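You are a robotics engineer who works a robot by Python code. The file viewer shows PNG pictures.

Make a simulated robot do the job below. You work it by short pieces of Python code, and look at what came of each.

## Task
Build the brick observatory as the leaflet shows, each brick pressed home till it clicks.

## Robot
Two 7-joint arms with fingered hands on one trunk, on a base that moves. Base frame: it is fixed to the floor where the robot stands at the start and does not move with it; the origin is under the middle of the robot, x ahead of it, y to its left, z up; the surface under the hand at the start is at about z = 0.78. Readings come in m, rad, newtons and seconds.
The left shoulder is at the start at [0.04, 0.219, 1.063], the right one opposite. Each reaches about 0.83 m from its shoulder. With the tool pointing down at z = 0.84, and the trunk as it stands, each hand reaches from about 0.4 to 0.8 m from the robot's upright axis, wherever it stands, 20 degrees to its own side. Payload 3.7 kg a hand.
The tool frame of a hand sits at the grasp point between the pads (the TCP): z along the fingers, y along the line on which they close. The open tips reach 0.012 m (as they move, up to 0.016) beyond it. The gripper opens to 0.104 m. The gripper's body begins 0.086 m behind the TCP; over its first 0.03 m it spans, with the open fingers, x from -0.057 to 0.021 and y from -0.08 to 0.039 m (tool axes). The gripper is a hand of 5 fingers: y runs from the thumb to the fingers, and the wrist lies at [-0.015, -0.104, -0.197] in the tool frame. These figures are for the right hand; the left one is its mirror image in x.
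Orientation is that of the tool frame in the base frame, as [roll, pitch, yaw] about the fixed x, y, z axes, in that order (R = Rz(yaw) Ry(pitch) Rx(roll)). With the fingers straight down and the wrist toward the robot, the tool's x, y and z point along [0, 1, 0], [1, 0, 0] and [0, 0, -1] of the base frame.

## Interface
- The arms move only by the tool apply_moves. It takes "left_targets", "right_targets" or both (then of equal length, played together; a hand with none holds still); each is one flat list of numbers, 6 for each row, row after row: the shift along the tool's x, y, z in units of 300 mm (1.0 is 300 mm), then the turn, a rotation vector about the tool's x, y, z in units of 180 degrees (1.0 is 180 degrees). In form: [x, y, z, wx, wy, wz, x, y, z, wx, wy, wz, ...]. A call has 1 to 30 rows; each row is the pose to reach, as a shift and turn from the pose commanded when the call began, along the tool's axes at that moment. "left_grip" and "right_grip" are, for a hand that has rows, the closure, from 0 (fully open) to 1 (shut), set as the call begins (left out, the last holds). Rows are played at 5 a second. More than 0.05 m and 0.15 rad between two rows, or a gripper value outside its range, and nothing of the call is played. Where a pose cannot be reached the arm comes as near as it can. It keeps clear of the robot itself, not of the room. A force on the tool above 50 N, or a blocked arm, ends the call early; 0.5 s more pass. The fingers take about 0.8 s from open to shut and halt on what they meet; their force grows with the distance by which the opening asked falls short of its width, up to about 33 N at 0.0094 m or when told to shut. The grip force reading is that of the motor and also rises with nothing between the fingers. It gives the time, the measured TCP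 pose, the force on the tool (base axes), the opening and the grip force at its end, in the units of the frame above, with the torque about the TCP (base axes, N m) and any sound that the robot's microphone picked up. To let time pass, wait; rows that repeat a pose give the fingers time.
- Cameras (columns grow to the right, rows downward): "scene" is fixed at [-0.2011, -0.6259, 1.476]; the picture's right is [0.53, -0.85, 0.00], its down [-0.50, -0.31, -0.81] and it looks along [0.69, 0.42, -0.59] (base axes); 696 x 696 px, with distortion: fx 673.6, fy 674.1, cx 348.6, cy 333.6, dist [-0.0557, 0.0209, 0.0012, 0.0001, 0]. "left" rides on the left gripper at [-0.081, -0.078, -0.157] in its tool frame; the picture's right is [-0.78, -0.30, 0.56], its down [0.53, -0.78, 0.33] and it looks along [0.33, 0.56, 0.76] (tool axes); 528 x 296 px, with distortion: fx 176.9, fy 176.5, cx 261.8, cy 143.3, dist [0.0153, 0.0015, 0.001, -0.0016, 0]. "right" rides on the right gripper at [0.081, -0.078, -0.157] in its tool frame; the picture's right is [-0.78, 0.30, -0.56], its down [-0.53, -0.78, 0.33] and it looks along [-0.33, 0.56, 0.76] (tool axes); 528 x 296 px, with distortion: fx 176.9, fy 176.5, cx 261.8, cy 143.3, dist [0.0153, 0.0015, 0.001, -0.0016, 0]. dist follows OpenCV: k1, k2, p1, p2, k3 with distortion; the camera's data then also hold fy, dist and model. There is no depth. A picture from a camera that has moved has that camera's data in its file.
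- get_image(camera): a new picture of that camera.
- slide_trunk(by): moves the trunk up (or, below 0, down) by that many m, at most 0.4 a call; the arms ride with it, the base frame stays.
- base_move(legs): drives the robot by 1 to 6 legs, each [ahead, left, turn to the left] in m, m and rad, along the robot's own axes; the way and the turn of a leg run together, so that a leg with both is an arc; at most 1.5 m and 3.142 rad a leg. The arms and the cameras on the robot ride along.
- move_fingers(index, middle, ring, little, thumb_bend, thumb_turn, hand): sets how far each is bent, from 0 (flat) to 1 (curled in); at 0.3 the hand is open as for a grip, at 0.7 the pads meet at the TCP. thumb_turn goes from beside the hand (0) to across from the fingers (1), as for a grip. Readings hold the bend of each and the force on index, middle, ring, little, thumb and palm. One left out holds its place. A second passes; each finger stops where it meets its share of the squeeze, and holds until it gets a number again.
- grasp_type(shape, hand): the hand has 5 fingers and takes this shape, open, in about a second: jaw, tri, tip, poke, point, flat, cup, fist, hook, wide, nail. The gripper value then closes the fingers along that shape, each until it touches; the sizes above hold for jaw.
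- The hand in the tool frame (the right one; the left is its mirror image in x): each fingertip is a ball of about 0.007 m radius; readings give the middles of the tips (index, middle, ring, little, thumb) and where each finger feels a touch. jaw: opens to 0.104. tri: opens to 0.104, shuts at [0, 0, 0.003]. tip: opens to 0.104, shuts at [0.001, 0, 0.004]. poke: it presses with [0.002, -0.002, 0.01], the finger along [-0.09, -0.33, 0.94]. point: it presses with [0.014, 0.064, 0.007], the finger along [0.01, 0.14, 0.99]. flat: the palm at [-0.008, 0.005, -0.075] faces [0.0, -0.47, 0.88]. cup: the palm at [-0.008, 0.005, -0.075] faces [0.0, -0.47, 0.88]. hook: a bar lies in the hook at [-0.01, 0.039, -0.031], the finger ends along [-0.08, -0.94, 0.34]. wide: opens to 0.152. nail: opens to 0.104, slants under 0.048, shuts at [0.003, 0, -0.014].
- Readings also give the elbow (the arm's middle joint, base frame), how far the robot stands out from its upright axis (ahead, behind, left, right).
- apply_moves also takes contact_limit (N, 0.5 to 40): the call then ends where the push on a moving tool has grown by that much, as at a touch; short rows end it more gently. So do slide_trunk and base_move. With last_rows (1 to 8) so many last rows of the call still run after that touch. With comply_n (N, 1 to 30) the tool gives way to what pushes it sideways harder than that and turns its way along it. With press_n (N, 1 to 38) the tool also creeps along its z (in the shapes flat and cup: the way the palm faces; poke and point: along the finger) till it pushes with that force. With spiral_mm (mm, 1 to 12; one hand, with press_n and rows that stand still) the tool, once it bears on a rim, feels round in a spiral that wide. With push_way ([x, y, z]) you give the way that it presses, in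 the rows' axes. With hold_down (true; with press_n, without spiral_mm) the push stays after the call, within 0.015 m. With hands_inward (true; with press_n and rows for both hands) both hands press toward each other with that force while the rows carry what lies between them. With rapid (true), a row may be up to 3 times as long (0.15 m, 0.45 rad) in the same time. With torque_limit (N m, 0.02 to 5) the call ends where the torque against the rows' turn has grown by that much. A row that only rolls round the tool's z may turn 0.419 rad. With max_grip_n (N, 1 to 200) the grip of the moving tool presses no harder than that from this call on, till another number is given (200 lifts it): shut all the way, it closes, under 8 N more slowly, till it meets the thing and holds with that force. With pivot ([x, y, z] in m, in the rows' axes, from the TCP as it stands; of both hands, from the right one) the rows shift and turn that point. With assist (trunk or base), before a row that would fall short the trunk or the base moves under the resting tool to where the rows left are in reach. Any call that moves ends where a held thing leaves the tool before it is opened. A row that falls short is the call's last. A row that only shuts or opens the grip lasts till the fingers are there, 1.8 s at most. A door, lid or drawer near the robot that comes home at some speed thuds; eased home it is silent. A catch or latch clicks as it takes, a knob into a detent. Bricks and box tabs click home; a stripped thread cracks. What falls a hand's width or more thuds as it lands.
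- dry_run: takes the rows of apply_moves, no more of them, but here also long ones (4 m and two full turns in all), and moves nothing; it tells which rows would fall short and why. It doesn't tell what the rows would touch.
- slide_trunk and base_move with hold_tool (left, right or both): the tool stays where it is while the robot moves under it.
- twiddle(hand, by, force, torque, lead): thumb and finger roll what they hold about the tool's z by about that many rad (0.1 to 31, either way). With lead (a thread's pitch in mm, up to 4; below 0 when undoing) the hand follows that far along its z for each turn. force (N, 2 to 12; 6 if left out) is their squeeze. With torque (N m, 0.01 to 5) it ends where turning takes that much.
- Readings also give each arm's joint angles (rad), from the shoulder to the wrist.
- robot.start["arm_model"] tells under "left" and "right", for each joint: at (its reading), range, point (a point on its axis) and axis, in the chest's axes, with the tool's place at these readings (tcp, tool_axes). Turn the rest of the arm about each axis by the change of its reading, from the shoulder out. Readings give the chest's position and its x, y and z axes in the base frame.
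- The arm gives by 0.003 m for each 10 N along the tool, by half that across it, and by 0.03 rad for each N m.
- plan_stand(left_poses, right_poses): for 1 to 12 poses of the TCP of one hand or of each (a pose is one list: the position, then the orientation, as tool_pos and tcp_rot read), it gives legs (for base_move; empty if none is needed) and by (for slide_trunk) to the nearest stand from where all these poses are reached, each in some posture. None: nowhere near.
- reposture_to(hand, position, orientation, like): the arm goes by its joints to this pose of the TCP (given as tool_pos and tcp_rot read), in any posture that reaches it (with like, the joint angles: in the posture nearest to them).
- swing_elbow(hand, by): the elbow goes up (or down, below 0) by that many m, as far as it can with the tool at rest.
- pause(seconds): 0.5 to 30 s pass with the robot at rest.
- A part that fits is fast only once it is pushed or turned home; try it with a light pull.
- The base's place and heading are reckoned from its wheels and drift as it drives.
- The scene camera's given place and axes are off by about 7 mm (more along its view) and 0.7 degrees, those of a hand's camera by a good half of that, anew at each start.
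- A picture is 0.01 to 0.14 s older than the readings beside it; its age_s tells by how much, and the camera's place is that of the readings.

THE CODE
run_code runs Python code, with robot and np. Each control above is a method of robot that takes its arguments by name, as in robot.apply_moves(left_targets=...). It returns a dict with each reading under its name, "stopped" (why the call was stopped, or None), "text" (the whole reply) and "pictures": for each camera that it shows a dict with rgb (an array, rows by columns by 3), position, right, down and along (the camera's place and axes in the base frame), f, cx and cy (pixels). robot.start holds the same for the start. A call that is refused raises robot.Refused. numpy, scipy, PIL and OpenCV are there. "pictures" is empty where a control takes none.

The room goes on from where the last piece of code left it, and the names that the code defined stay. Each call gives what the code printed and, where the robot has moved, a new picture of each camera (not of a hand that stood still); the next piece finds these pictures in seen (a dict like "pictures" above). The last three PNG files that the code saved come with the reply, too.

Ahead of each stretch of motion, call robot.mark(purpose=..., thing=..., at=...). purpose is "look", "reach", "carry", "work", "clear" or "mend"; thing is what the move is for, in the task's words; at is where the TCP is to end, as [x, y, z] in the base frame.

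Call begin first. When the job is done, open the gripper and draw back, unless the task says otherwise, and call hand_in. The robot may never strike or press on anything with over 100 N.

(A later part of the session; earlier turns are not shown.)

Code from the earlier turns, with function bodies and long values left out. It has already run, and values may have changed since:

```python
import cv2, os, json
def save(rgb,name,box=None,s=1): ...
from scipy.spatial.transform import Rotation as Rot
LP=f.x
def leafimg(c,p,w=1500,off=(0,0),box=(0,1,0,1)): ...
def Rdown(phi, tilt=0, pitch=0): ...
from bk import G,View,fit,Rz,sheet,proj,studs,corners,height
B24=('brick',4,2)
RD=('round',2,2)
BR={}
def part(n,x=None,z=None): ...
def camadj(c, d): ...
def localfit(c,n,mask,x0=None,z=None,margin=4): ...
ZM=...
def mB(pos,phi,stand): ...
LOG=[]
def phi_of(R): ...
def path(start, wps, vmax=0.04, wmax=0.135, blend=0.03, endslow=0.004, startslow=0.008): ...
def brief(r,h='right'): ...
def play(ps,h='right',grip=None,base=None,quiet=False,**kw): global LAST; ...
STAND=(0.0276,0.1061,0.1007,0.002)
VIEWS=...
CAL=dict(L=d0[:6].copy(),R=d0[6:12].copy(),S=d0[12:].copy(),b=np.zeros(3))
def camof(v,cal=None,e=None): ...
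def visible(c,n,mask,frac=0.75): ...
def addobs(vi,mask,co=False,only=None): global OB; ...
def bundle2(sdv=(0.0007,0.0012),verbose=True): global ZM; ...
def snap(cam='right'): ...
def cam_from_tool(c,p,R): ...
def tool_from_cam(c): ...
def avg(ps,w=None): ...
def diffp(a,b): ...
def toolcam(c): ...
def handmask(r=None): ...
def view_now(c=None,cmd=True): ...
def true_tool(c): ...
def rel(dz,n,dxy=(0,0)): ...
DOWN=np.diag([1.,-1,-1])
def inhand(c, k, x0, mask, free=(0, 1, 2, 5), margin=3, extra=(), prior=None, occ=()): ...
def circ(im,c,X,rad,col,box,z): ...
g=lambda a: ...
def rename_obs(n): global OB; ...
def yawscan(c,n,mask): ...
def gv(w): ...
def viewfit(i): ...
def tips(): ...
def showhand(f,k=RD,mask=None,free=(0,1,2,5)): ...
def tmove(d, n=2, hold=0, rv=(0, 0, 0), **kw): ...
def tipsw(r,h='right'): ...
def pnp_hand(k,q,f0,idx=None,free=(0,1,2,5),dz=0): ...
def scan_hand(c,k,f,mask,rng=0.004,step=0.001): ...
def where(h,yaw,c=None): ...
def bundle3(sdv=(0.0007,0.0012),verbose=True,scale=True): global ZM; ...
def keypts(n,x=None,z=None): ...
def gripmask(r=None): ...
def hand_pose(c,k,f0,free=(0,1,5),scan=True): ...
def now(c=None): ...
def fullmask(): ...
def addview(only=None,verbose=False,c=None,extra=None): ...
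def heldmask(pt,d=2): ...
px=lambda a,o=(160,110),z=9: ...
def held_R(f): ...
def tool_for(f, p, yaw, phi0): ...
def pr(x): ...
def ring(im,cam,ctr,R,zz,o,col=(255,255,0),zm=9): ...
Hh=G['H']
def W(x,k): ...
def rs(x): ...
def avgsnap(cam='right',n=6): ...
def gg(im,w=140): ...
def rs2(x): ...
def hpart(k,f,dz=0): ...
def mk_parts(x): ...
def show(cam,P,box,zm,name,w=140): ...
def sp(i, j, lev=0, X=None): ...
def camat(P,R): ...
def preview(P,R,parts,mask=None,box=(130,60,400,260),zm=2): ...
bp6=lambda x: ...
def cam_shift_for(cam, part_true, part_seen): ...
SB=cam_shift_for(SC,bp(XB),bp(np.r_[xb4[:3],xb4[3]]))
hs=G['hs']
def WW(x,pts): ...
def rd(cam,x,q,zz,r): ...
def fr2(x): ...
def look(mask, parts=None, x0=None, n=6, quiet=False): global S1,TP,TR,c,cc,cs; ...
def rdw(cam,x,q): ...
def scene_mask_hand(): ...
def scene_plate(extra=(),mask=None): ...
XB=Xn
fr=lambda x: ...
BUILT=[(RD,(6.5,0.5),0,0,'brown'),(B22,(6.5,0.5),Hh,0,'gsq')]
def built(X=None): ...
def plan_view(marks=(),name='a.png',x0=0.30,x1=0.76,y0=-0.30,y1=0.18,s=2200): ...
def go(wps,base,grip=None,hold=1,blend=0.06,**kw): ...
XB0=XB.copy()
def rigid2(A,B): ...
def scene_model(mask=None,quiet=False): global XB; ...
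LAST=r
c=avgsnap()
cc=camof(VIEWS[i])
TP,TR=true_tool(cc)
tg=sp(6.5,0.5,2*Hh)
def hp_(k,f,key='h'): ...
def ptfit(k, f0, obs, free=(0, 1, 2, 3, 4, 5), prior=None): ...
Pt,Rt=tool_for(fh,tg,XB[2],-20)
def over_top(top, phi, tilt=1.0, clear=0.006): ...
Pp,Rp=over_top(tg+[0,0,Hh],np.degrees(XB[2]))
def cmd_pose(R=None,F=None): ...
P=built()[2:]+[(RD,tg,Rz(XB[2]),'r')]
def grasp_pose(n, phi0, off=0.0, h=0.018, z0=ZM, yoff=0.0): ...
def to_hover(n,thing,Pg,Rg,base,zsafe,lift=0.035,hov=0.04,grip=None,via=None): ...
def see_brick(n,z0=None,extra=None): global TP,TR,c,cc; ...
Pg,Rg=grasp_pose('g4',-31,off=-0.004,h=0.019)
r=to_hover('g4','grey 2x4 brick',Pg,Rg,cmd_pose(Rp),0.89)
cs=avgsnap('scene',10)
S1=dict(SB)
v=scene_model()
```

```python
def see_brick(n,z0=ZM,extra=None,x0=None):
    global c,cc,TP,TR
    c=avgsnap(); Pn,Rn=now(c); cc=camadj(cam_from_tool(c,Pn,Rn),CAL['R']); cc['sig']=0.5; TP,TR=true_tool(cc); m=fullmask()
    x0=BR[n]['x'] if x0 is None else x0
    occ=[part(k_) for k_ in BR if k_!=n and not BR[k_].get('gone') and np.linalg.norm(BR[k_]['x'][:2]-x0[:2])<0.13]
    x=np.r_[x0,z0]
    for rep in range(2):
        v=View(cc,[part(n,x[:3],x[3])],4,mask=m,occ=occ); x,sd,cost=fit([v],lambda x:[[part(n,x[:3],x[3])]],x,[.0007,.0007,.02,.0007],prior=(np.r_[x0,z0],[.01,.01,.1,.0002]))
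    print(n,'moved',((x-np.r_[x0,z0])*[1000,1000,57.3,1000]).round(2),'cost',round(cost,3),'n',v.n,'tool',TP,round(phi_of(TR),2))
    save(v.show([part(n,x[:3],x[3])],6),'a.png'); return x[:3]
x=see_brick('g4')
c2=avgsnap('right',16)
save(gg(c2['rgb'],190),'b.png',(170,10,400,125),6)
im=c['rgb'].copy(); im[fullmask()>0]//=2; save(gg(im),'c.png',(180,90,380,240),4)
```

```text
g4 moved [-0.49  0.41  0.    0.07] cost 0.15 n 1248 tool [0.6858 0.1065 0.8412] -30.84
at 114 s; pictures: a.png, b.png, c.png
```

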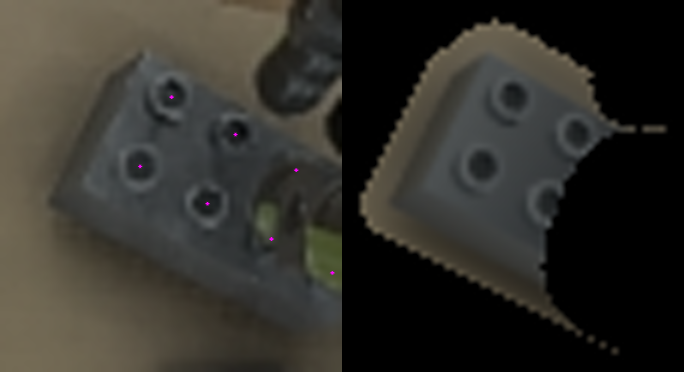

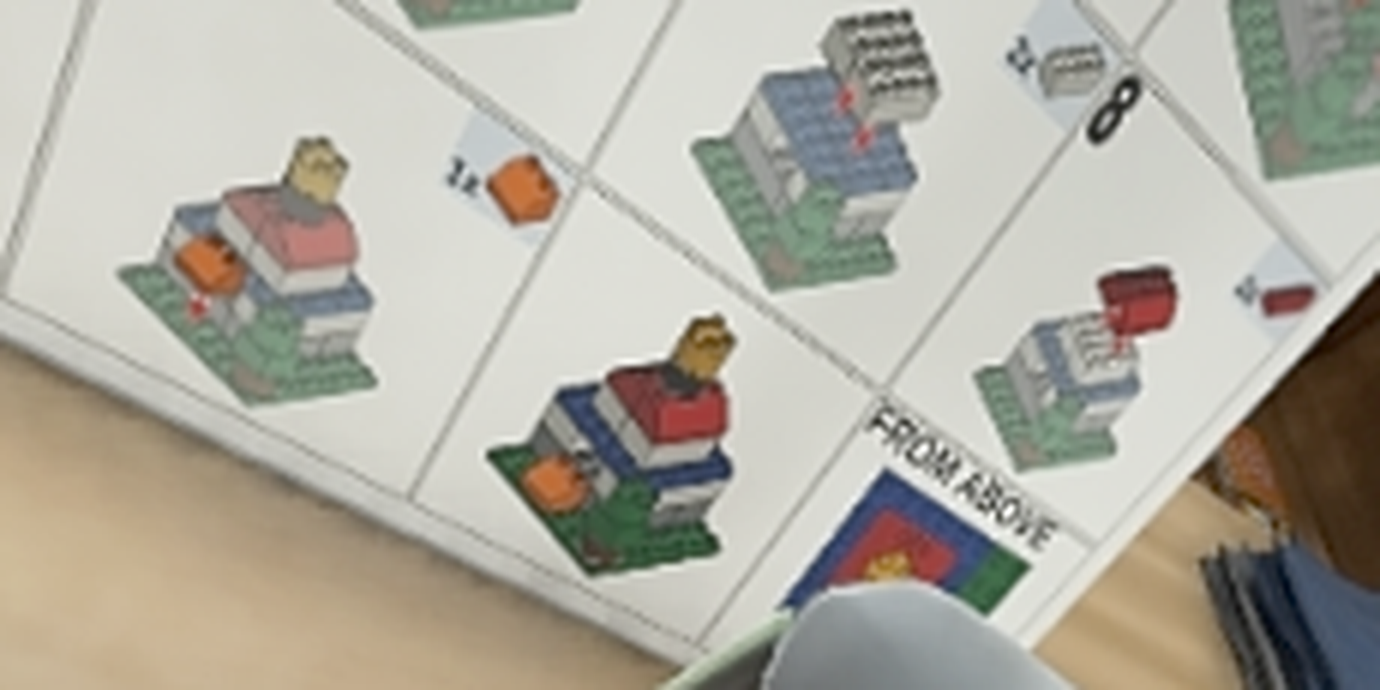

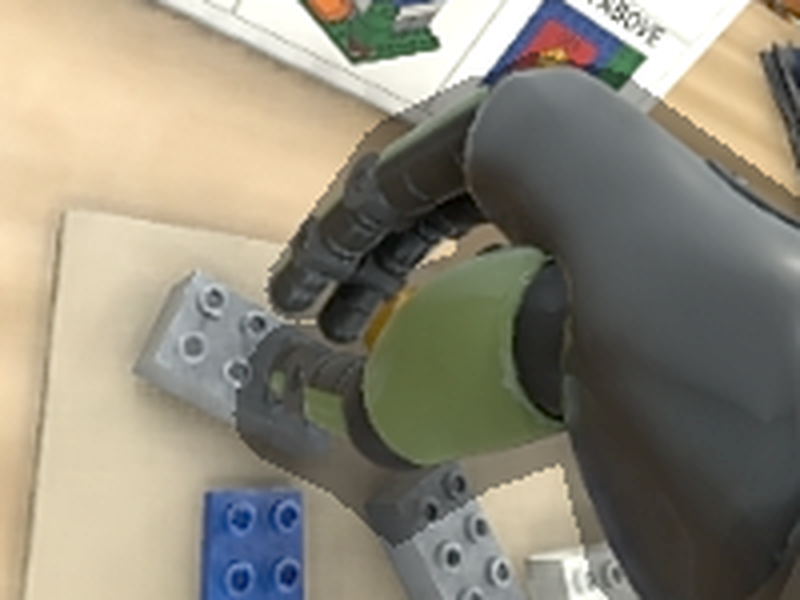

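```python
BR['g4']['x']=x
print(LP)
```

```text
[ 0.8984  0.3055 -0.2992  0.5207  0.4302  0.3029  2.4515 11.299 ]
at 114 s; pictures: none, as the robot has not moved
```

```python
cl=dict(cc); cl['rgb']=gg(c2['rgb'],190)
save(leafimg(cl,LP,1500,box=(0.2,1.02,-0.03,0.36)),'a.png')
save(leafimg(cl,LP,1100,box=(0.5,0.76,-0.01,0.3)),'b.png')
```

```text
at 114 s; pictures: a.png, b.png
```

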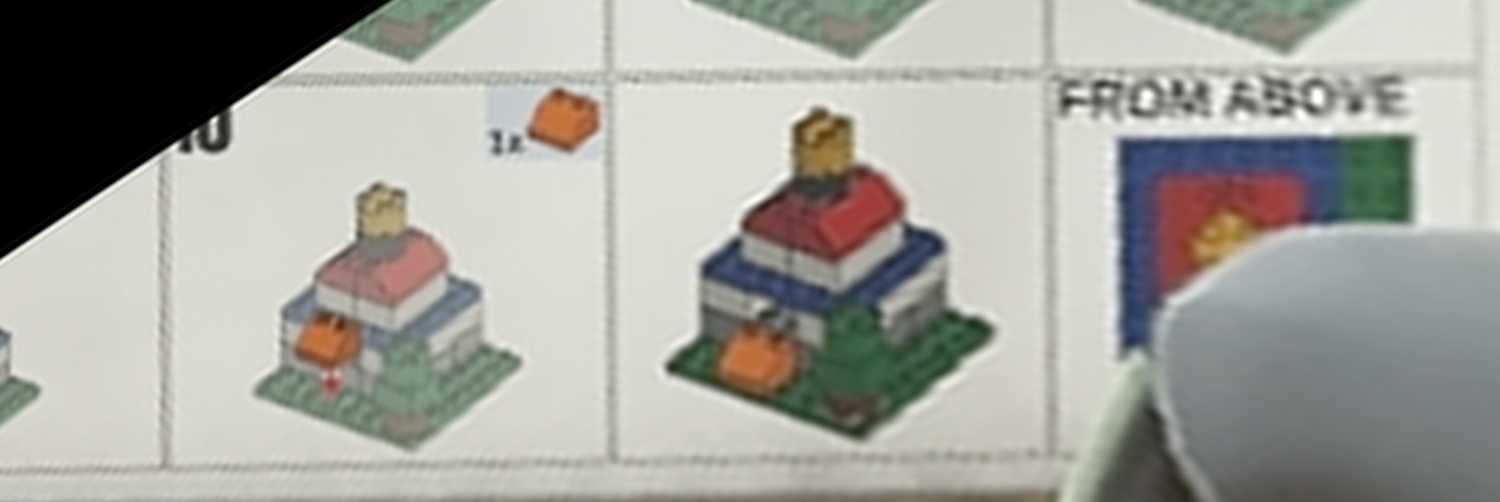

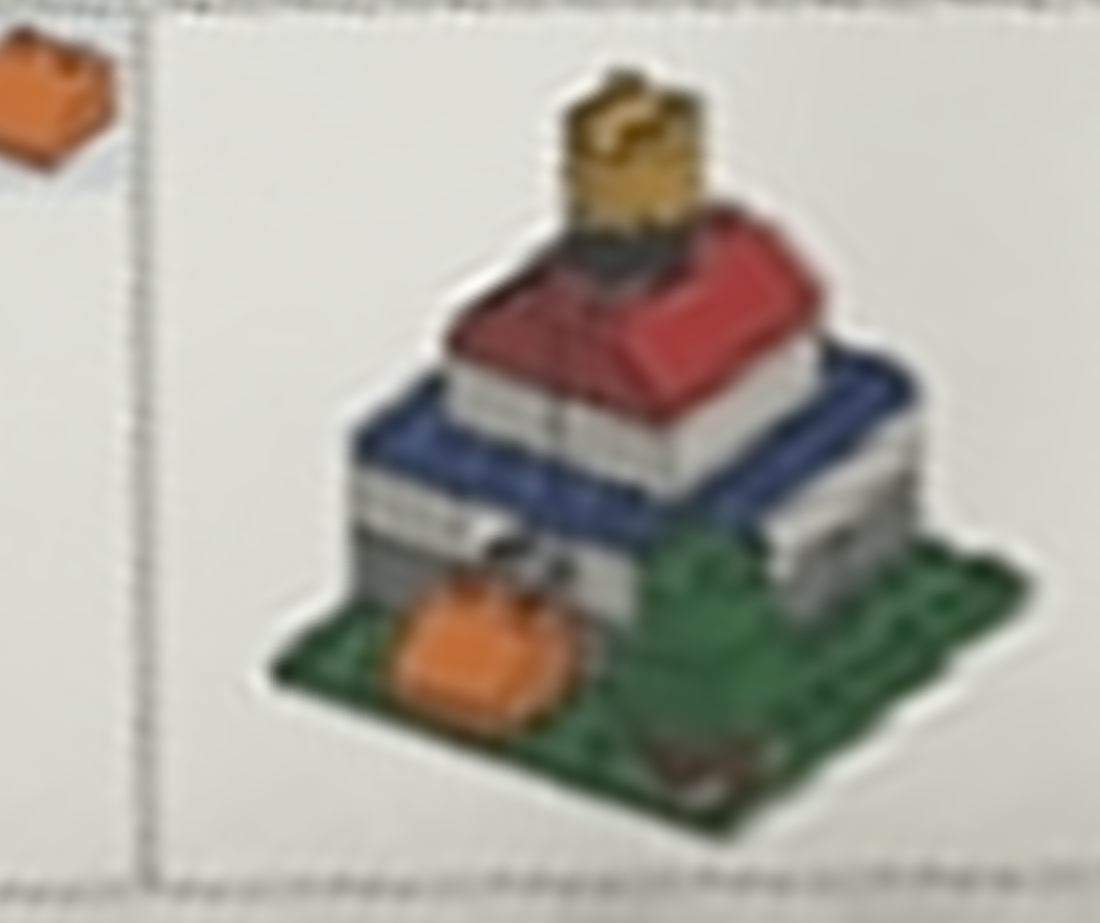

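```python
def descend(n,phi0,w,**kw):
    global Pg,Rg
    Pg,Rg=grasp_pose(n,phi0,**kw)
    return go([(Pg+[0,0,0.025],Rg),(Pg,Rg)],(TP,TR),blend=0.012,grip=gv(w),startslow=0.006)
def f_of(k,p,R):
    Rr=TR.T@R@DOWN.T; yaw=np.arctan2(Rr[1,0],Rr[0,0]); tl=Rot.from_matrix(Rr@Rz(-yaw)).as_rotvec()
    return np.r_[TR.T@(p-TP),tl[:2],yaw]
def fingers(**kw):
    global LAST
    r=robot.move_fingers(hand='right',**kw); LAST=r; LOG.append({k:v for k,v in r.items() if k!='pictures'}); brief(r); print('    ',r['right_bend'],[r['right_fingertips'][i] for i in(0,1,4)]); return r
def close_on(width,squeeze=0.0085,yc=0.0):
    a=width/2+0.0069-squeeze/2
    bf=0.3+(0.059-a-yc)/0.130; bt=0.3+(0.060-a+yc)/0.130
    return fingers(index=round(bf,3),middle=round(bf,3),thumb_bend=round(bt+0.004,3))
r=descend('g4',-31,0.042,off=-0.004,h=0.019)
x=see_brick('g4'); f0=f_of(*part('g4',x)[:3]); print(f0.round(4))
save(gg(c['rgb']),'b.png',(200,120,320,230),8)
```

```text
4 rows
t=115.1 stop=None pos=[0.6869 0.1108 0.8066] phi=-30.81 tilt=[0.21 0.17] F=[-0.1, 0.4, -1.0] T=[-0.02, -0.03, 0.01] w=0.0402 gf=0.1 ff=[0.0, 0.1, 0.1, 0.0, 0.0, 0.0] q=[1.51, 0.068, -1.695, 0.929, 0.948, -1.415, 1.6] el=[0.407, -0.0784, 1.046]
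    right joints allow a turn about the tool's z of : [0.349, -1.92]
g4 moved [0.06 0.54 0.1  0.44] cost 0.218 n 1563 tool [0.6866 0.1107 0.8059] -30.91
[-0.0066  0.0003  0.0199 -0.0037 -0.0027  3.1377]
at 115 s; pictures: scene, right, a.png, b.png
```

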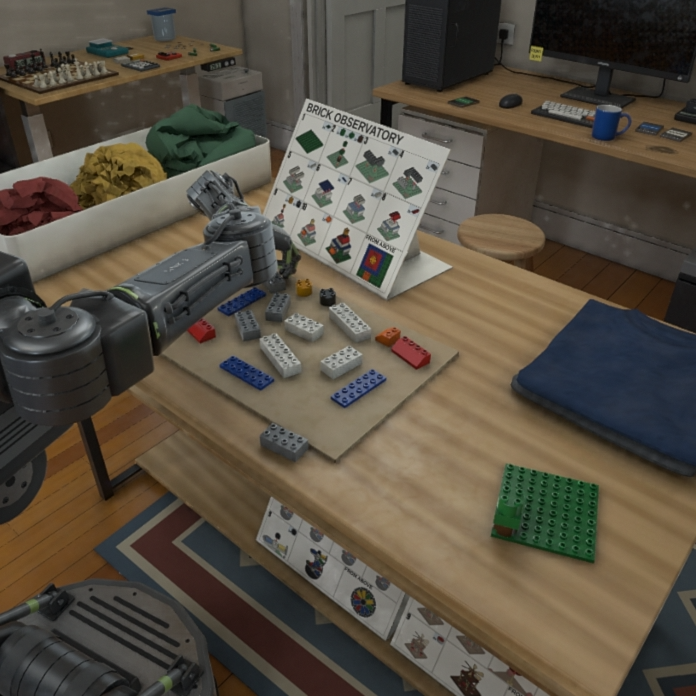

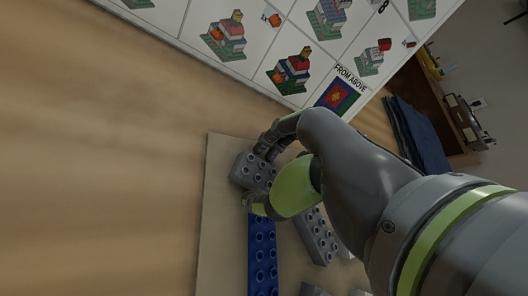

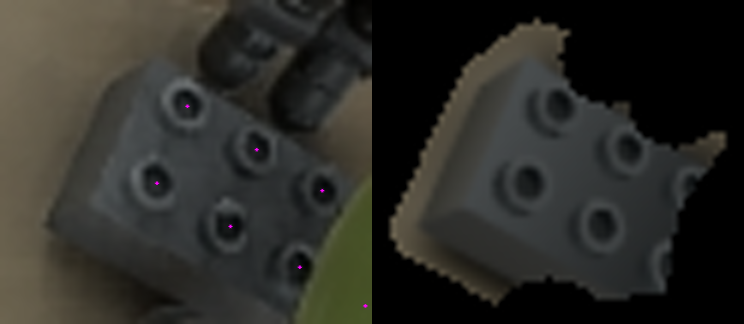

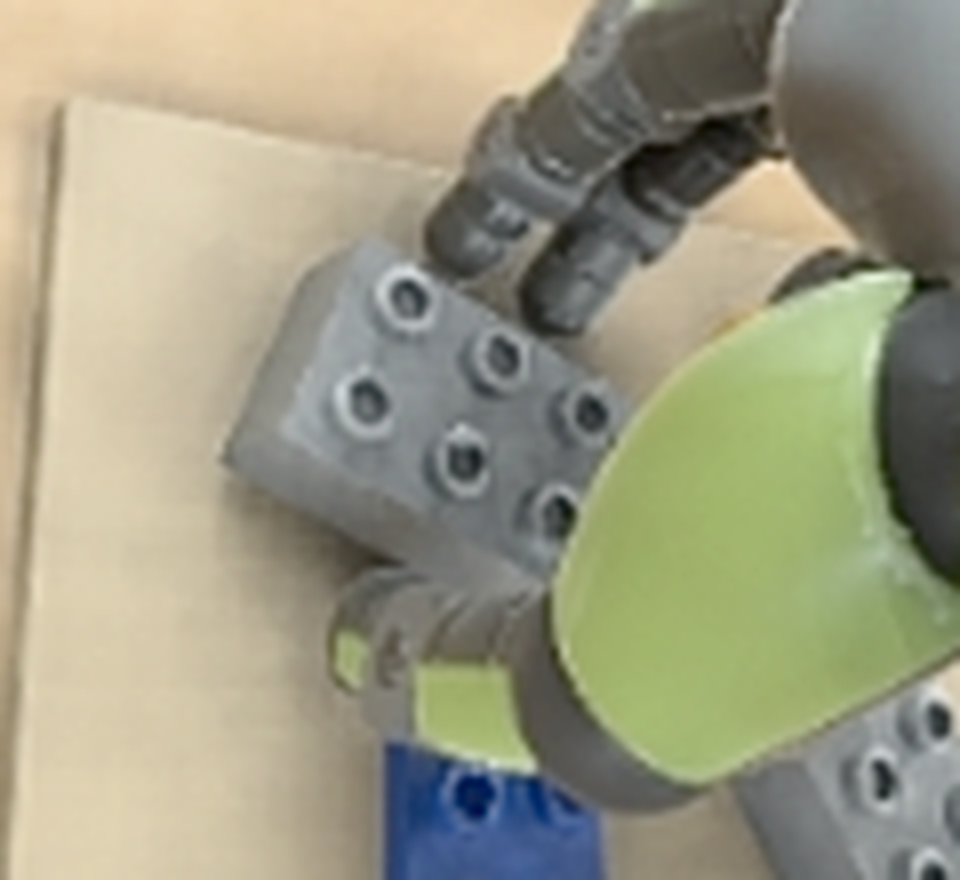

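```python
def carry(thing,k,f,ij,lev,ang,phi0,away=(0,0),hov=0.011,zsafe=0.89,side=(0,0)):
    global tg,Pt,Rt
    tg=sp(ij[0],ij[1],lev); Pt,Rt=tool_for(f,tg,XB[2]+ang,phi0)
    aw=Rz(XB[2])@np.array([-away[0],-away[1],0]); sd_=Rz(XB[2])@np.array([-side[0],-side[1],0])
    robot.mark(purpose='carry',thing=thing,at=Pt.tolist())
    zs=max(zsafe,Pt[2]+0.06)
    w=[(np.r_[TP[:2],max(0.875,zs-0.02)],TR),(np.r_[(Pt+aw+sd_)[:2],zs+0.005],Rt),(Pt+aw+[0,0,hov],Rt)]
    return go(w,(TP,TR),blend=0.05,startslow=0.005)
r=close_on(0.0315)
BR['g4']['gone']=True; f0[3:5]=0; fh=f0.copy(); fh[1]=0
if r['right_finger forces'][4]>2:
    r=carry('grey 2x4 brick, to the baseplate beside the tree (step 3)',B24,fh,(4.5,3.5),0,np.pi/2,14,away=(-0.003,0.003),side=(-0.004,0.004))
    mkh=fullmask()|heldmask((B24,fh[:3],held_R(fh)),2)
    _=look(mkh,built,n=10)
    P=built()+[hp_(B24,fh)]
    show(cc,P,(170,105,320,235),7,'a.png',110); show(S1,P,(485,455,605,565),8,'c.png')
```

```text
t=116.4 stop=None pos=[0.687  0.1105 0.8068] phi=-30.81 tilt=[0.21 0.06] F=[-0.3, -0.6, -0.2] T=[0.02, 0.01, 0.0] w=0.0291 gf=4.4 ff=[1.6, 2.6, 0.0, 0.0, 4.3, 0.0] q=[1.51, 0.068, -1.695, 0.929, 0.949, -1.415, 1.599] el=[0.4051, -0.0763, 1.0434]
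    left_mean force : [0.23, 0.13, 0.21]
    right_mean force : [0.06, -0.15, 0.14]
    right_touch : [[0.0054, 0.0173, 0.0053], [-0.0107, 0.0148, 0.005], None, None, [0.0014, -0.0145, 0.0028]]
     [0.57, 0.59, 0.95, 0.96, 0.61, 1.0] [[0.0056, 0.0216, 0.0054], [-0.0118, 0.0212, 0.0055], [0.0009, -0.0209, 0.003]]
25 rows
t=122.5 stop=None pos=[ 0.4198 -0.542   0.8209] phi=13.30 tilt=[ 0.21 -0.57] F=[-1.2, 0.6, -0.1] T=[-0.03, 0.0, -0.02] w=0.0284 gf=4.8 ff=[1.5, 3.2, 0.0, 0.0, 4.8, 0.1] q=[1.74, 1.785, -1.829, 1.201, 2.046, -1.005, -0.878] el=[0.0746, -0.4253, 1.0515]
    right_touch : [[0.0062, 0.0173, 0.0045], [-0.0104, 0.0155, 0.0052], None, None, [0.0009, -0.0147, 0.0045]]
    right joints allow a turn about the tool's z of : [3.316, -0.873]
plate seen at [-1.63 -0.79 -0.17 -1.65] sd [0.04 0.03 0.02 0.07] n 6403 cost 0.336 tool [ 0.4217 -0.5417  0.8225] 13.44
at 123 s; pictures: scene, right, a.png, c.png
```

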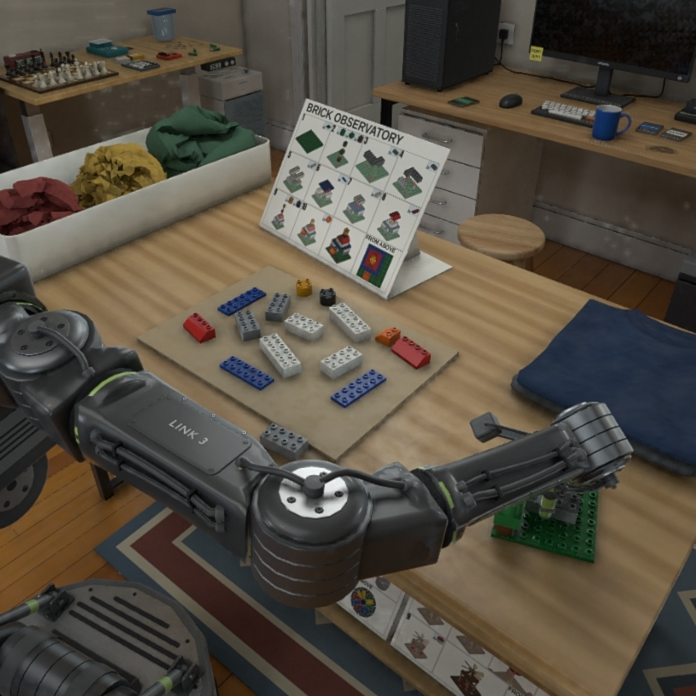

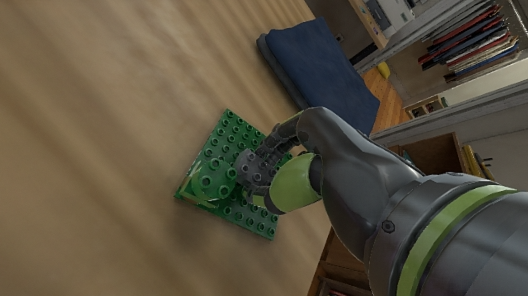

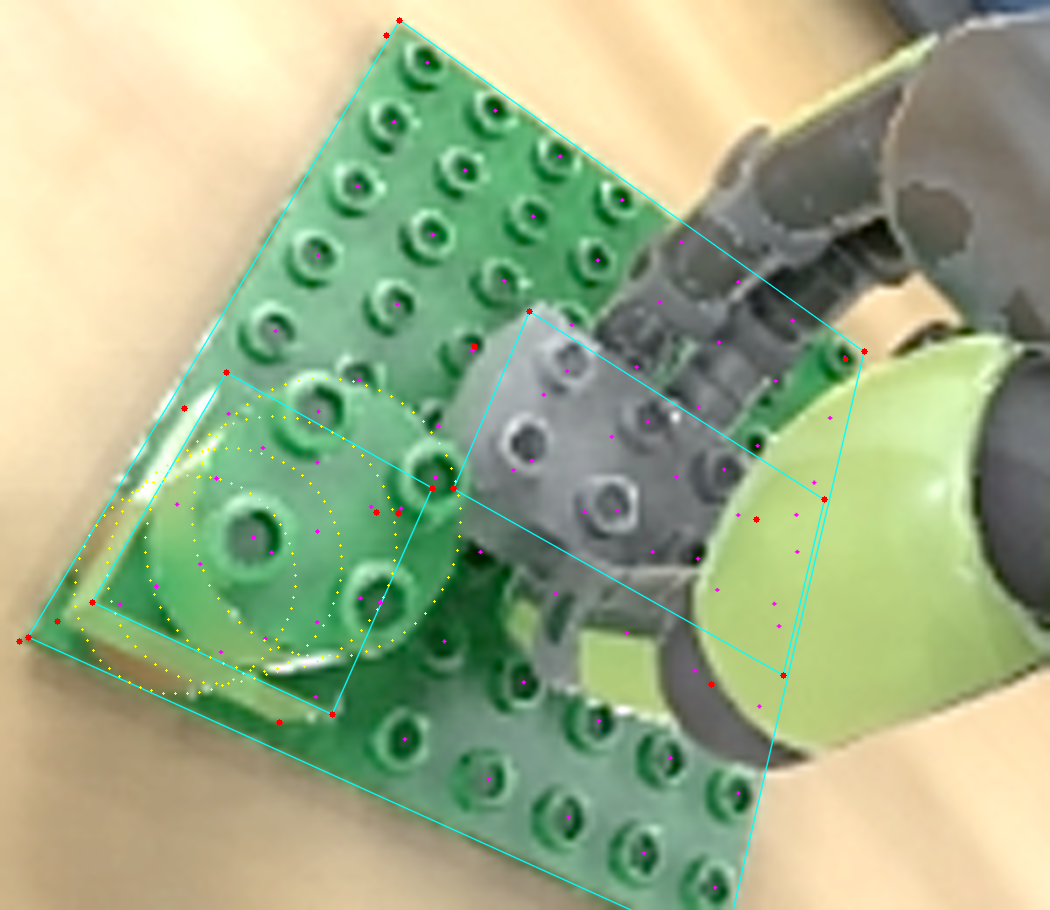

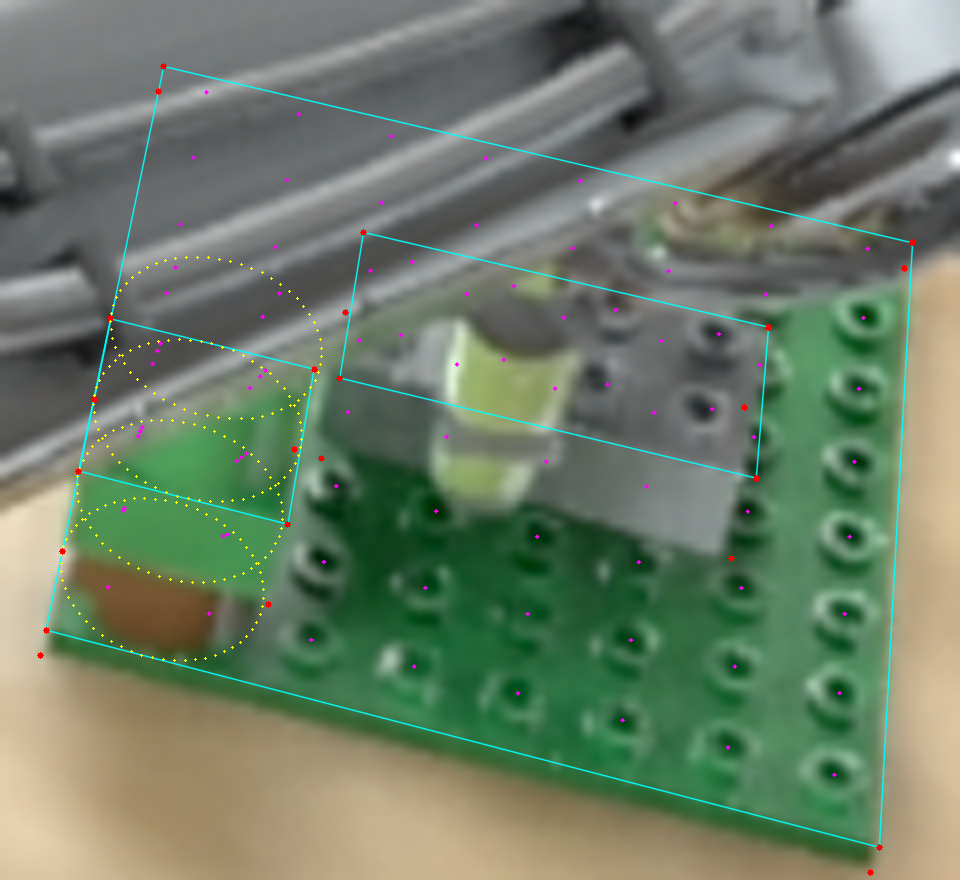

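```python
def hand_caps(r=None):
    r=LAST if r is None else r; T=np.array(r['right_fingertips']); C=[]
    t=T[4]; C.append([(t,.0085),(t+[0,-.008,-.022],.011),(np.array([0,t[1]*0.6-.024,-.05]),.016),(np.array([-.004,-.055,-.09]),.024)])
    for t in T[:2]: C.append([(t,.0085),(t+[0,.016,-.008],.0095),(np.array([t[0],t[1]*0.4+.044,-.036]),.011),(np.array([t[0],.028,-.088]),.013)])
    C.append([(np.array([-.026,-.006,-.055]),.009),(np.array([-.027,.004,-.038]),.01),(np.array([-.028,.03,-.036]),.011),(np.array([-.028,.028,-.088]),.012)])
    C.append([(np.array([-.037,-.008,-.061]),.009),(np.array([-.04,.002,-.046]),.01),(np.array([-.043,.024,-.045]),.011),(np.array([-.045,.022,-.09]),.012)])
    for x_ in(0.005,-0.035): C.append([(np.array([x_,.012,-.1]),.025),(np.array([x_*0.6-.006,-.06,-.15]),.03),(np.array([-.015,-.104,-.197]),.045)])
    C.append([(np.array([.081,-.078,-.165]),.024),(np.array([.04,-.075,-.2]),.012)])
    C=[[(TP+TR@p,r_) for p,r_ in ch] for ch in C]; wr=TP+TR@[-.015,-.104,-.197]; el=np.array(r['right_elbow'])
    C.append([(wr,.046),(wr*0.7+el*0.3,.04),(el,.058),(np.array([0.088,-0.11,1.064]),.06)])
    return C
def caps_mask(cam,C=None,grow=0.5):
    m=np.zeros(cam['rgb'].shape[:2],np.uint8)
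    for ch in (hand_caps() if C is None else C):
        for (a,ra),(b_,rb) in zip(ch[:-1],ch[1:]):
            for t in np.linspace(0,1,25):
                p=a+(b_-a)*t; d=(p-cam['position'])@cam['along']
                if d<0.03: continue
                q=proj(cam,p)[0]; cv2.circle(m,(int(q[0]*16),int(q[1]*16)),int(((ra+(rb-ra)*t)*cam['f']/d+grow)*16),1,-1,8,4)
    return m
mS=caps_mask(S1); im=gg(S1['rgb']); im[mS>0]//=2; save(im,'c.png',(440,380,660,580),4)
def fit_held(k,f0,free=(0,1,2,3,4,5),sd=(.003,.003,.002,.03,.03,.1),scene=True,name='b.png',others=None):
    f0=np.array(f0,float); free=list(free); B_=built() if others is None else others; f=f0.copy(); mS=caps_mask(S1); mH=gripmask()
    def P_(x):
        g_=f0.copy(); g_[free]=x; return B_+[hp_(k,g_)]
    x=f0[free]
    for rep in range(2):
        vs=[View(cc,P_(x),2,mask=mH,S=4,roi=P_(x)[-1:])]
        if scene:
            v2=View(S1,P_(x),2,mask=mS,S=4,roi=P_(x)[-1:])
            if v2.n>150: vs.append(v2)
        x,s_,cost=fit(vs,lambda x:[P_(x)]*len(vs),x,np.array([.0005,.0005,.0006,.015,.015,.015])[free],prior=(f0[free],np.array(sd)[free]/3))
    f[free]=x; P=P_(x); sheet([v.show(P[-1:] and P,7) for v in vs],name,1300)
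    print('held',(f[:3]*1000).round(1),f[3:].round(3),'sd',(s_*1000).round(1),'cost',round(cost,3),[v.n for v in vs]); return f
f=fit_held(B24,fh)
```

```text
held [-6.  -0.1 18.6] [-0.012 -0.014  3.22 ] sd [0.1 0.2 0.2 5.  4.8 3.9] cost 0.306 [1383, 752]
at 123 s; pictures: c.png, b.png
```

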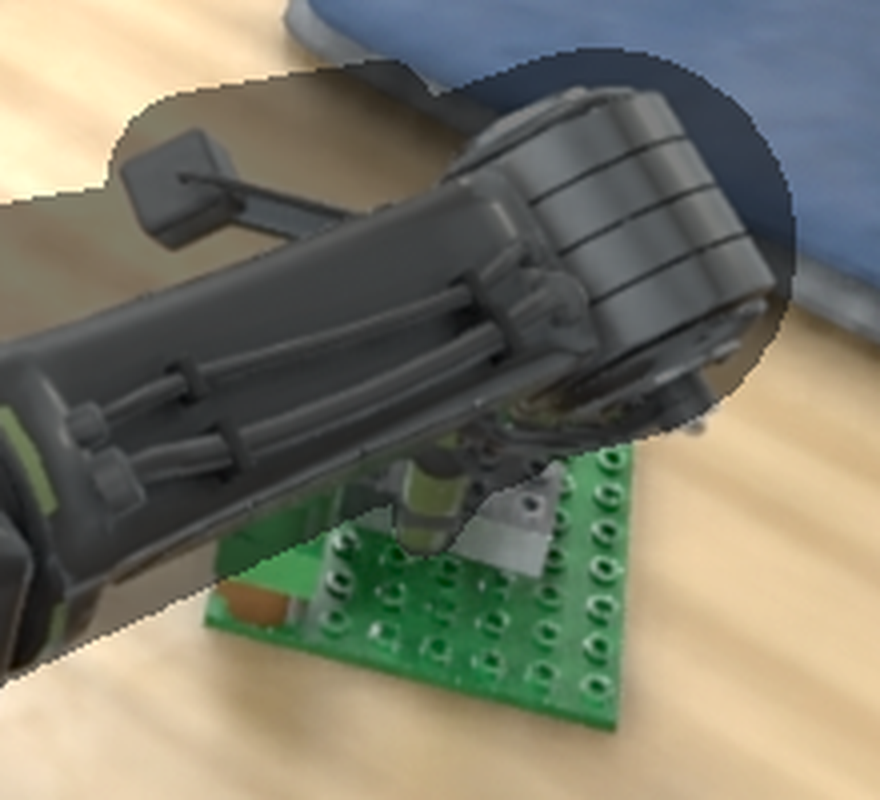

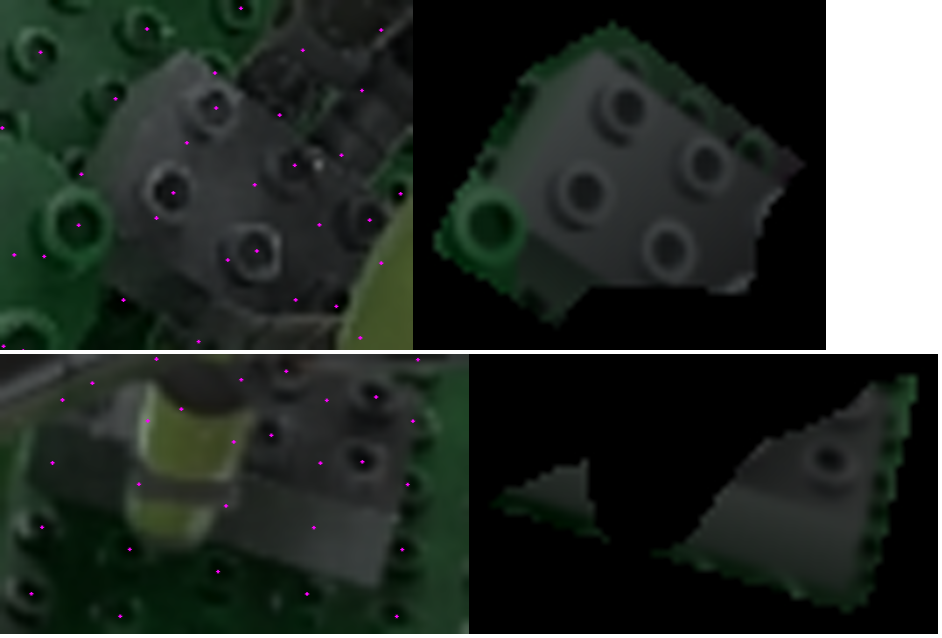

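```python
def err(k,f,ang):
    _,p,R,_=hp_(k,f); e=Rz(XB[2]).T@(p-tg); ya=(np.degrees(np.arctan2(R[1,0],R[0,0])-XB[2]-ang)+45)%90-45
    print(f'error: i {-e[0]*1000:.2f} j {-e[1]*1000:.2f} height {e[2]*1000:.2f} mm, yaw {ya:.2f} deg, lean {np.degrees(R[:2,2]).round(1)}'); return e,ya
def lower(k,f,ang,h=0.0065,away=(0,0),mid=True):
    global Pt,Rt
    Pt,Rt=tool_for(f,tg,XB[2]+ang,phi_of(TR)); aw=Rz(XB[2])@np.array([-away[0],-away[1],0]); h0=TP[2]-Pt[2]
    w=([(Pt+aw+[0,0,h+0.4*(h0-h)],Rt)] if mid else [])+[(Pt+[0,0,h],Rt)]
    return go(w,(TP,TR),blend=0.006,startslow=0.005,endslow=0.003)
def check(k,f,ang,n=8,**kw):
    global mkh
    mkh=fullmask()|heldmask((k,f[:3],held_R(f)),2); look(mkh,built,n=n); f=fit_held(k,f,**kw); err(k,f,ang); return f
fh=f; err(B24,fh,np.pi/2)
r=lower(B24,fh,np.pi/2,away=(-0.0005,0.0005))
fh=check(B24,fh,np.pi/2)
```

```text
error: i -2.81 j 3.80 height 16.70 mm, yaw -4.75 deg, lean [-0.8  1.2]
3 rows
t=123.4 stop=None pos=[ 0.4171 -0.5387  0.8106] phi=18.18 tilt=[0.43 0.74] F=[-0.2, -0.9, -0.8] T=[-0.02, 0.01, -0.02] w=0.0284 gf=4.3 ff=[1.6, 3.2, 0.0, 0.0, 4.8, 0.0] q=[1.747, 1.756, -1.881, 1.131, 2.145, -1.051, -1.019] el=[0.0805, -0.4235, 1.0512]
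    right_touch : [[0.006, 0.0175, 0.005], [-0.0107, 0.0167, 0.0056], None, None, [0.001, -0.0151, 0.004]]
    right joints allow a turn about the tool's z of : [3.491, -0.698]
plate seen at [-0.47  0.04 -0.16 -1.11] sd [0.04 0.03 0.02 0.06] n 5788 cost 0.342 tool [ 0.418  -0.5392  0.8121] 18.32
held [-6.  -0.  18.8] [-0.012 -0.008  3.219] sd [0.2 0.2 0.3 5.8 5.6 4.8] cost 0.236 [1380, 565]
error: i -0.29 j 0.15 height 6.05 mm, yaw 0.16 deg, lean [-0.2 -0.4]
at 123 s; pictures: scene, right, b.png
```

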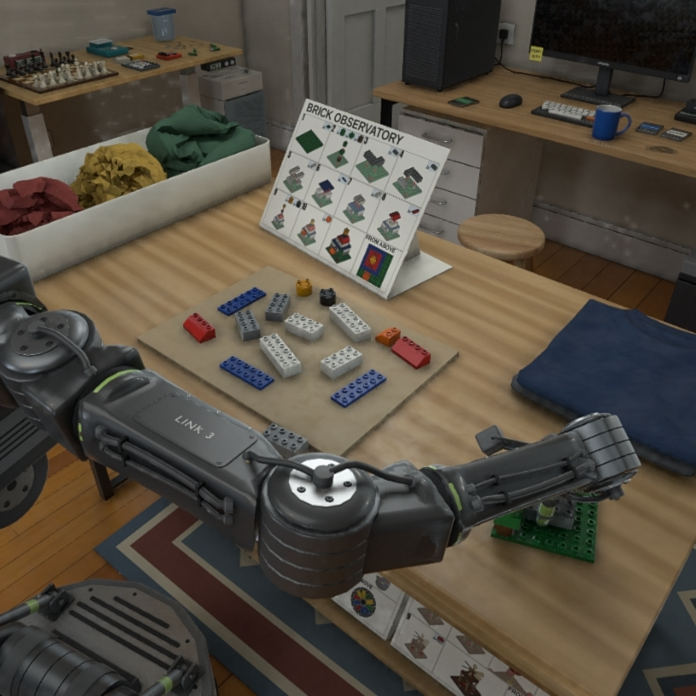

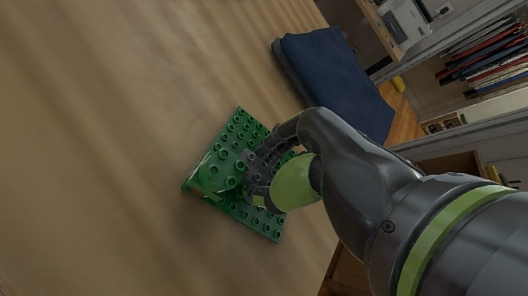

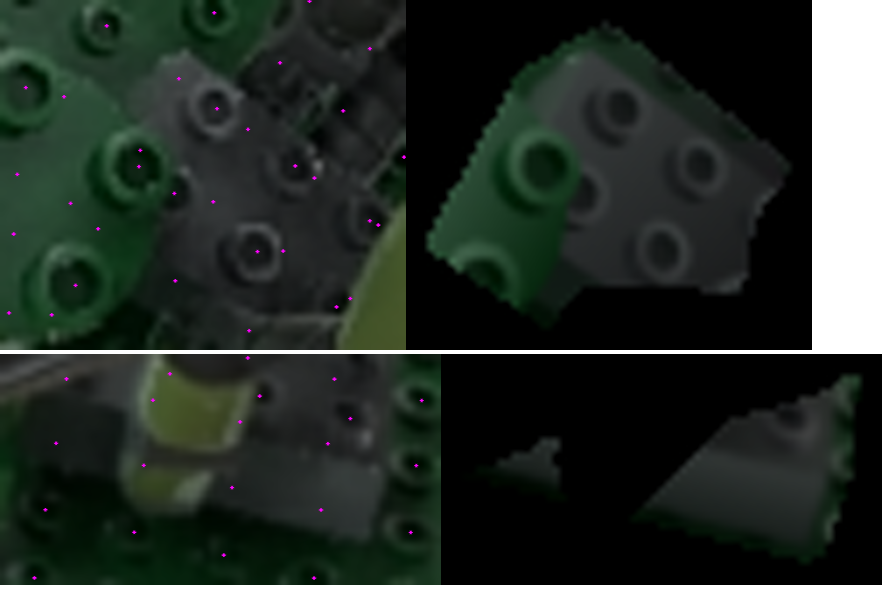

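```python
def set_down(k,f,ang,thing,depth=0.0013,n=2):
    global Pt,Rt
    Pt,Rt=tool_for(f,tg,XB[2]+ang,phi_of(TR)); robot.mark(purpose='work',thing=thing,at=Pt.tolist())
    P1=Pt+[0,0,depth]; h0=TP[2]-Pt[2]
    if h0<0.009: ps=[(Pt+[0,0,0.004],Rt),(P1,Rt)]
    else: ps=path((TP,TR),[(Pt+[0,0,0.0075],Rt),(P1,Rt)],blend=0.004,startslow=0.005,endslow=0.002)
    r=play(ps,base=(TP,TR)); return (P1,Rt)
def release_over(b,top,phi,w=0.040,clear=0.006,tilt=-0.5):
    global Pp,Rp
    Pp,Rp=over_top(top,phi,tilt=tilt,clear=clear)
    ps=[(b[0]+[0,0,0.002],b[1]),(b[0]+[0,0,0.004],b[1])]+path((b[0]+[0,0,0.004],b[1]),[(np.r_[b[0][:2],Pp[2]],b[1]),(Pp,Rp)],blend=0.008,startslow=0.008,endslow=0.006)
    return play(ps,base=b,grip=gv(w))
def press(F=28,hold=6,grip=gv(0.006)):
    r=tmove([0,0,0],n=1,hold=hold,press_n=F,grip=grip); return r
b=set_down(B24,fh,np.pi/2,'press the grey 2x4 brick home (step 3)')
r=release_over(b,tg+[0,0,Hh],np.degrees(XB[2]))
def check_placed(k,ang,lev_off=0.003,n=8,scene=True):
    p0=(k,tg+[0,0,lev_off],Rz(XB[2]+ang),'h'); m=fullmask()|heldmask((k,TR.T@(p0[1]-TP),TR.T@p0[2]),2)
    look(m,built,n=n); f=fit_held(k,f_of(*p0[:3]),sd=(.002,.002,.004,.06,.06,.04),scene=scene); err(k,f,ang); return f
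gm0=gripmask
gripmask=lambda r=None: (gm0(r)|handmask(r)) if LAST['right_grip_force']<1.5 else gm0(r)
f=check_placed(B24,np.pi/2); print((Pp-TP)*1000)
```

```text
t=124.1 stop=None pos=[ 0.4161 -0.5387  0.8076] phi=18.24 tilt=[0.84 0.63] F=[-0.1, -1.2, 2.1] T=[0.03, -0.03, 0.03] w=0.0284 gf=5.5 ff=[1.8, 3.3, 0.0, 0.1, 5.3, 0.0] q=[1.742, 1.751, -1.892, 1.131, 2.149, -1.038, -1.019] el=[0.0856, -0.4257, 1.0501]
    right_touch : [[0.0058, 0.0176, 0.0052], [-0.0115, 0.0154, 0.0053], None, None, [0.0009, -0.0151, 0.004]]
    right joints allow a turn about the tool's z of : [3.491, -0.698]
t=125.5 stop=None pos=[ 0.4112 -0.546   0.8263] phi=13.76 tilt=[ 0.21 -0.4 ] F=[0.1, -0.1, 0.3] T=[-0.03, -0.03, 0.03] w=0.0412 gf=0.1 ff=[0.0, 0.1, 0.1, 0.0, 0.0, 0.0] q=[1.731, 1.81, -1.796, 1.203, 2.044, -1.038, -0.897] el=[0.0657, -0.4254, 1.048]
    right joints allow a turn about the tool's z of : [3.491, -0.873]
plate seen at [ 0.32  0.67  0.49 -1.6 ] sd [0.05 0.03 0.02 0.08] n 5377 cost 0.338 tool [ 0.411  -0.5464  0.8287] 13.28
held [ 0.6  8.4 37.5] [-0.005  0.023 -0.005] sd [0.1 0.2 0.2 5.5 4.9 3.5] cost 0.197 [1740, 642]
error: i 0.23 j -0.57 height 3.97 mm, yaw -0.14 deg, lean [ 0.1 -0.9]
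[ 0.0623 -0.2752 -0.4256]
at 125 s; pictures: scene, right, b.png
```

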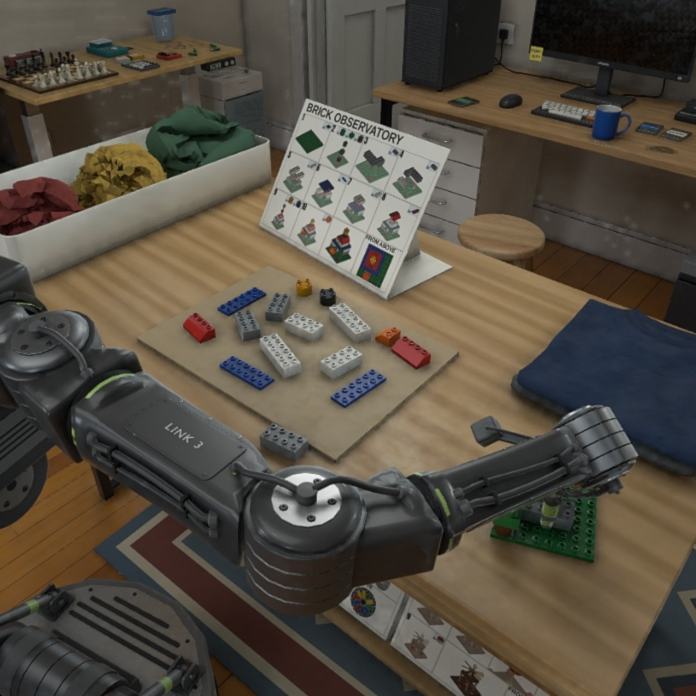

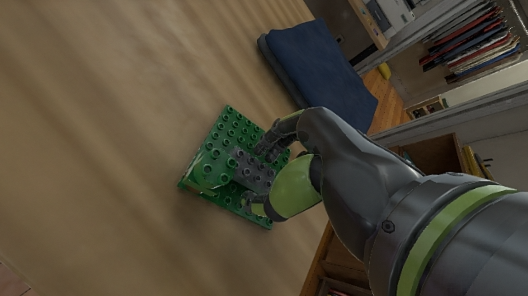

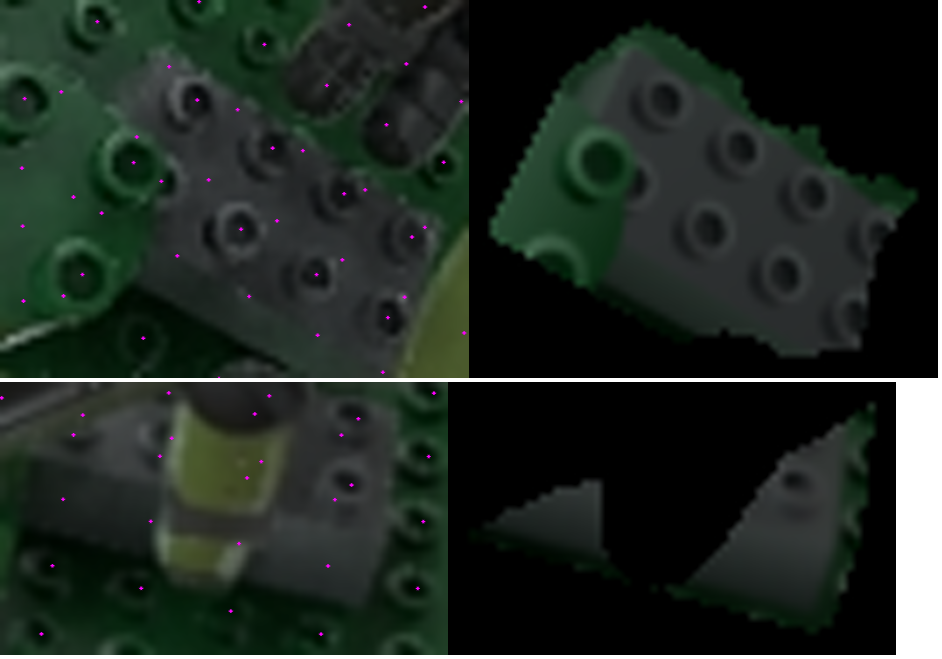

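```python
r=press(30)
def sync_plate(extra=()):
    # the scene camera tells where the loose baseplate now lies
    global XB,S1,tg
    cs=avgsnap('scene',8); S1=dict(SB); S1['rgb']=cs['rgb']; m=caps_mask(S1); x=XB[:3].copy()
    for k,p,R,_ in extra: cv2.fillConvexPoly(m,cv2.convexHull(np.round(proj(S1,corners(k,hs)*1.08@R.T+p)).astype(np.int32)),1)
    v=View(S1,built(),3,S=3,mask=m)
    if v.n<800: print('plate hidden',v.n); return
    x,sd,cost=fit([v],lambda x:[built(np.r_[x,XB[3]])],x,[.0006,.0006,.008]); print('scene: plate moved by',((x-XB[:3])*[1000,1000,57.3]).round(2),'cost',round(cost,3),v.n,'total',((x-XB0[:3])*[1000,1000,57.3]).round(1))
    loc=Rz(XB[2]).T@(tg-np.r_[XB[:2],0]); XB=np.r_[x,XB[3]]; tg=Rz(XB[2])@loc+np.r_[XB[:2],0]
sync_plate([(B24,tg,Rz(XB[2]+np.pi/2),'h')])
f=check_placed(B24,np.pi/2,0.0)
print('touch height over seat',[(TP+TR@t)[2]-tg[2]-Hh-hs for t in r['right_touch'] if t is not None])
```

```text
t=128.0 stop=None pos=[ 0.4143 -0.5427  0.817 ] phi=13.49 tilt=[-1.12 -0.69] F=[-0.4, -3.1, 30.3] T=[0.01, -0.05, 0.02] w=0.0076 gf=4.7 ff=[10.8, 12.6, 0.1, 0.0, 13.8, 0.0] q=[1.73, 1.798, -1.859, 1.185, 2.112, -0.972, -0.944] el=[0.0693, -0.4243, 1.052]
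    left_mean force : [0.02, -0.14, -0.01]
    right_mean force : [0.89, -1.5, 16.41]
    right_touch : [[0.0062, 0.0047, 0.0062], [-0.009, 0.0058, 0.0069], None, None, [0.0029, -0.0069, 0.0081]]
    right joints allow a turn about the tool's z of : [3.491, -0.873]
    heard : click
scene: plate moved by [-0.45  0.84  0.23] cost 0.266 3615 total [ 16.9 -23.2  -1.4]
plate seen at [ 0.11  0.99  0.23 -0.72] sd [0.05 0.03 0.02 0.07] n 5678 cost 0.327 tool [ 0.4145 -0.5437  0.8172] 13.3
held [-1.1  3.8 30.5] [0.036 0.039 0.026] sd [0.2 0.2 0.3 8.9 7.9 5.4] cost 0.232 [1382, 802]
error: i -0.23 j 0.24 height -0.42 mm, yaw -2.10 deg, lean [ 1.2 -1.3]
touch height over seat [np.float64(0.000691040792804418), np.float64(0.00019472801975879174), np.float64(-0.0014142104217533171)]
at 128 s; pictures: scene, right, left, b.png
```

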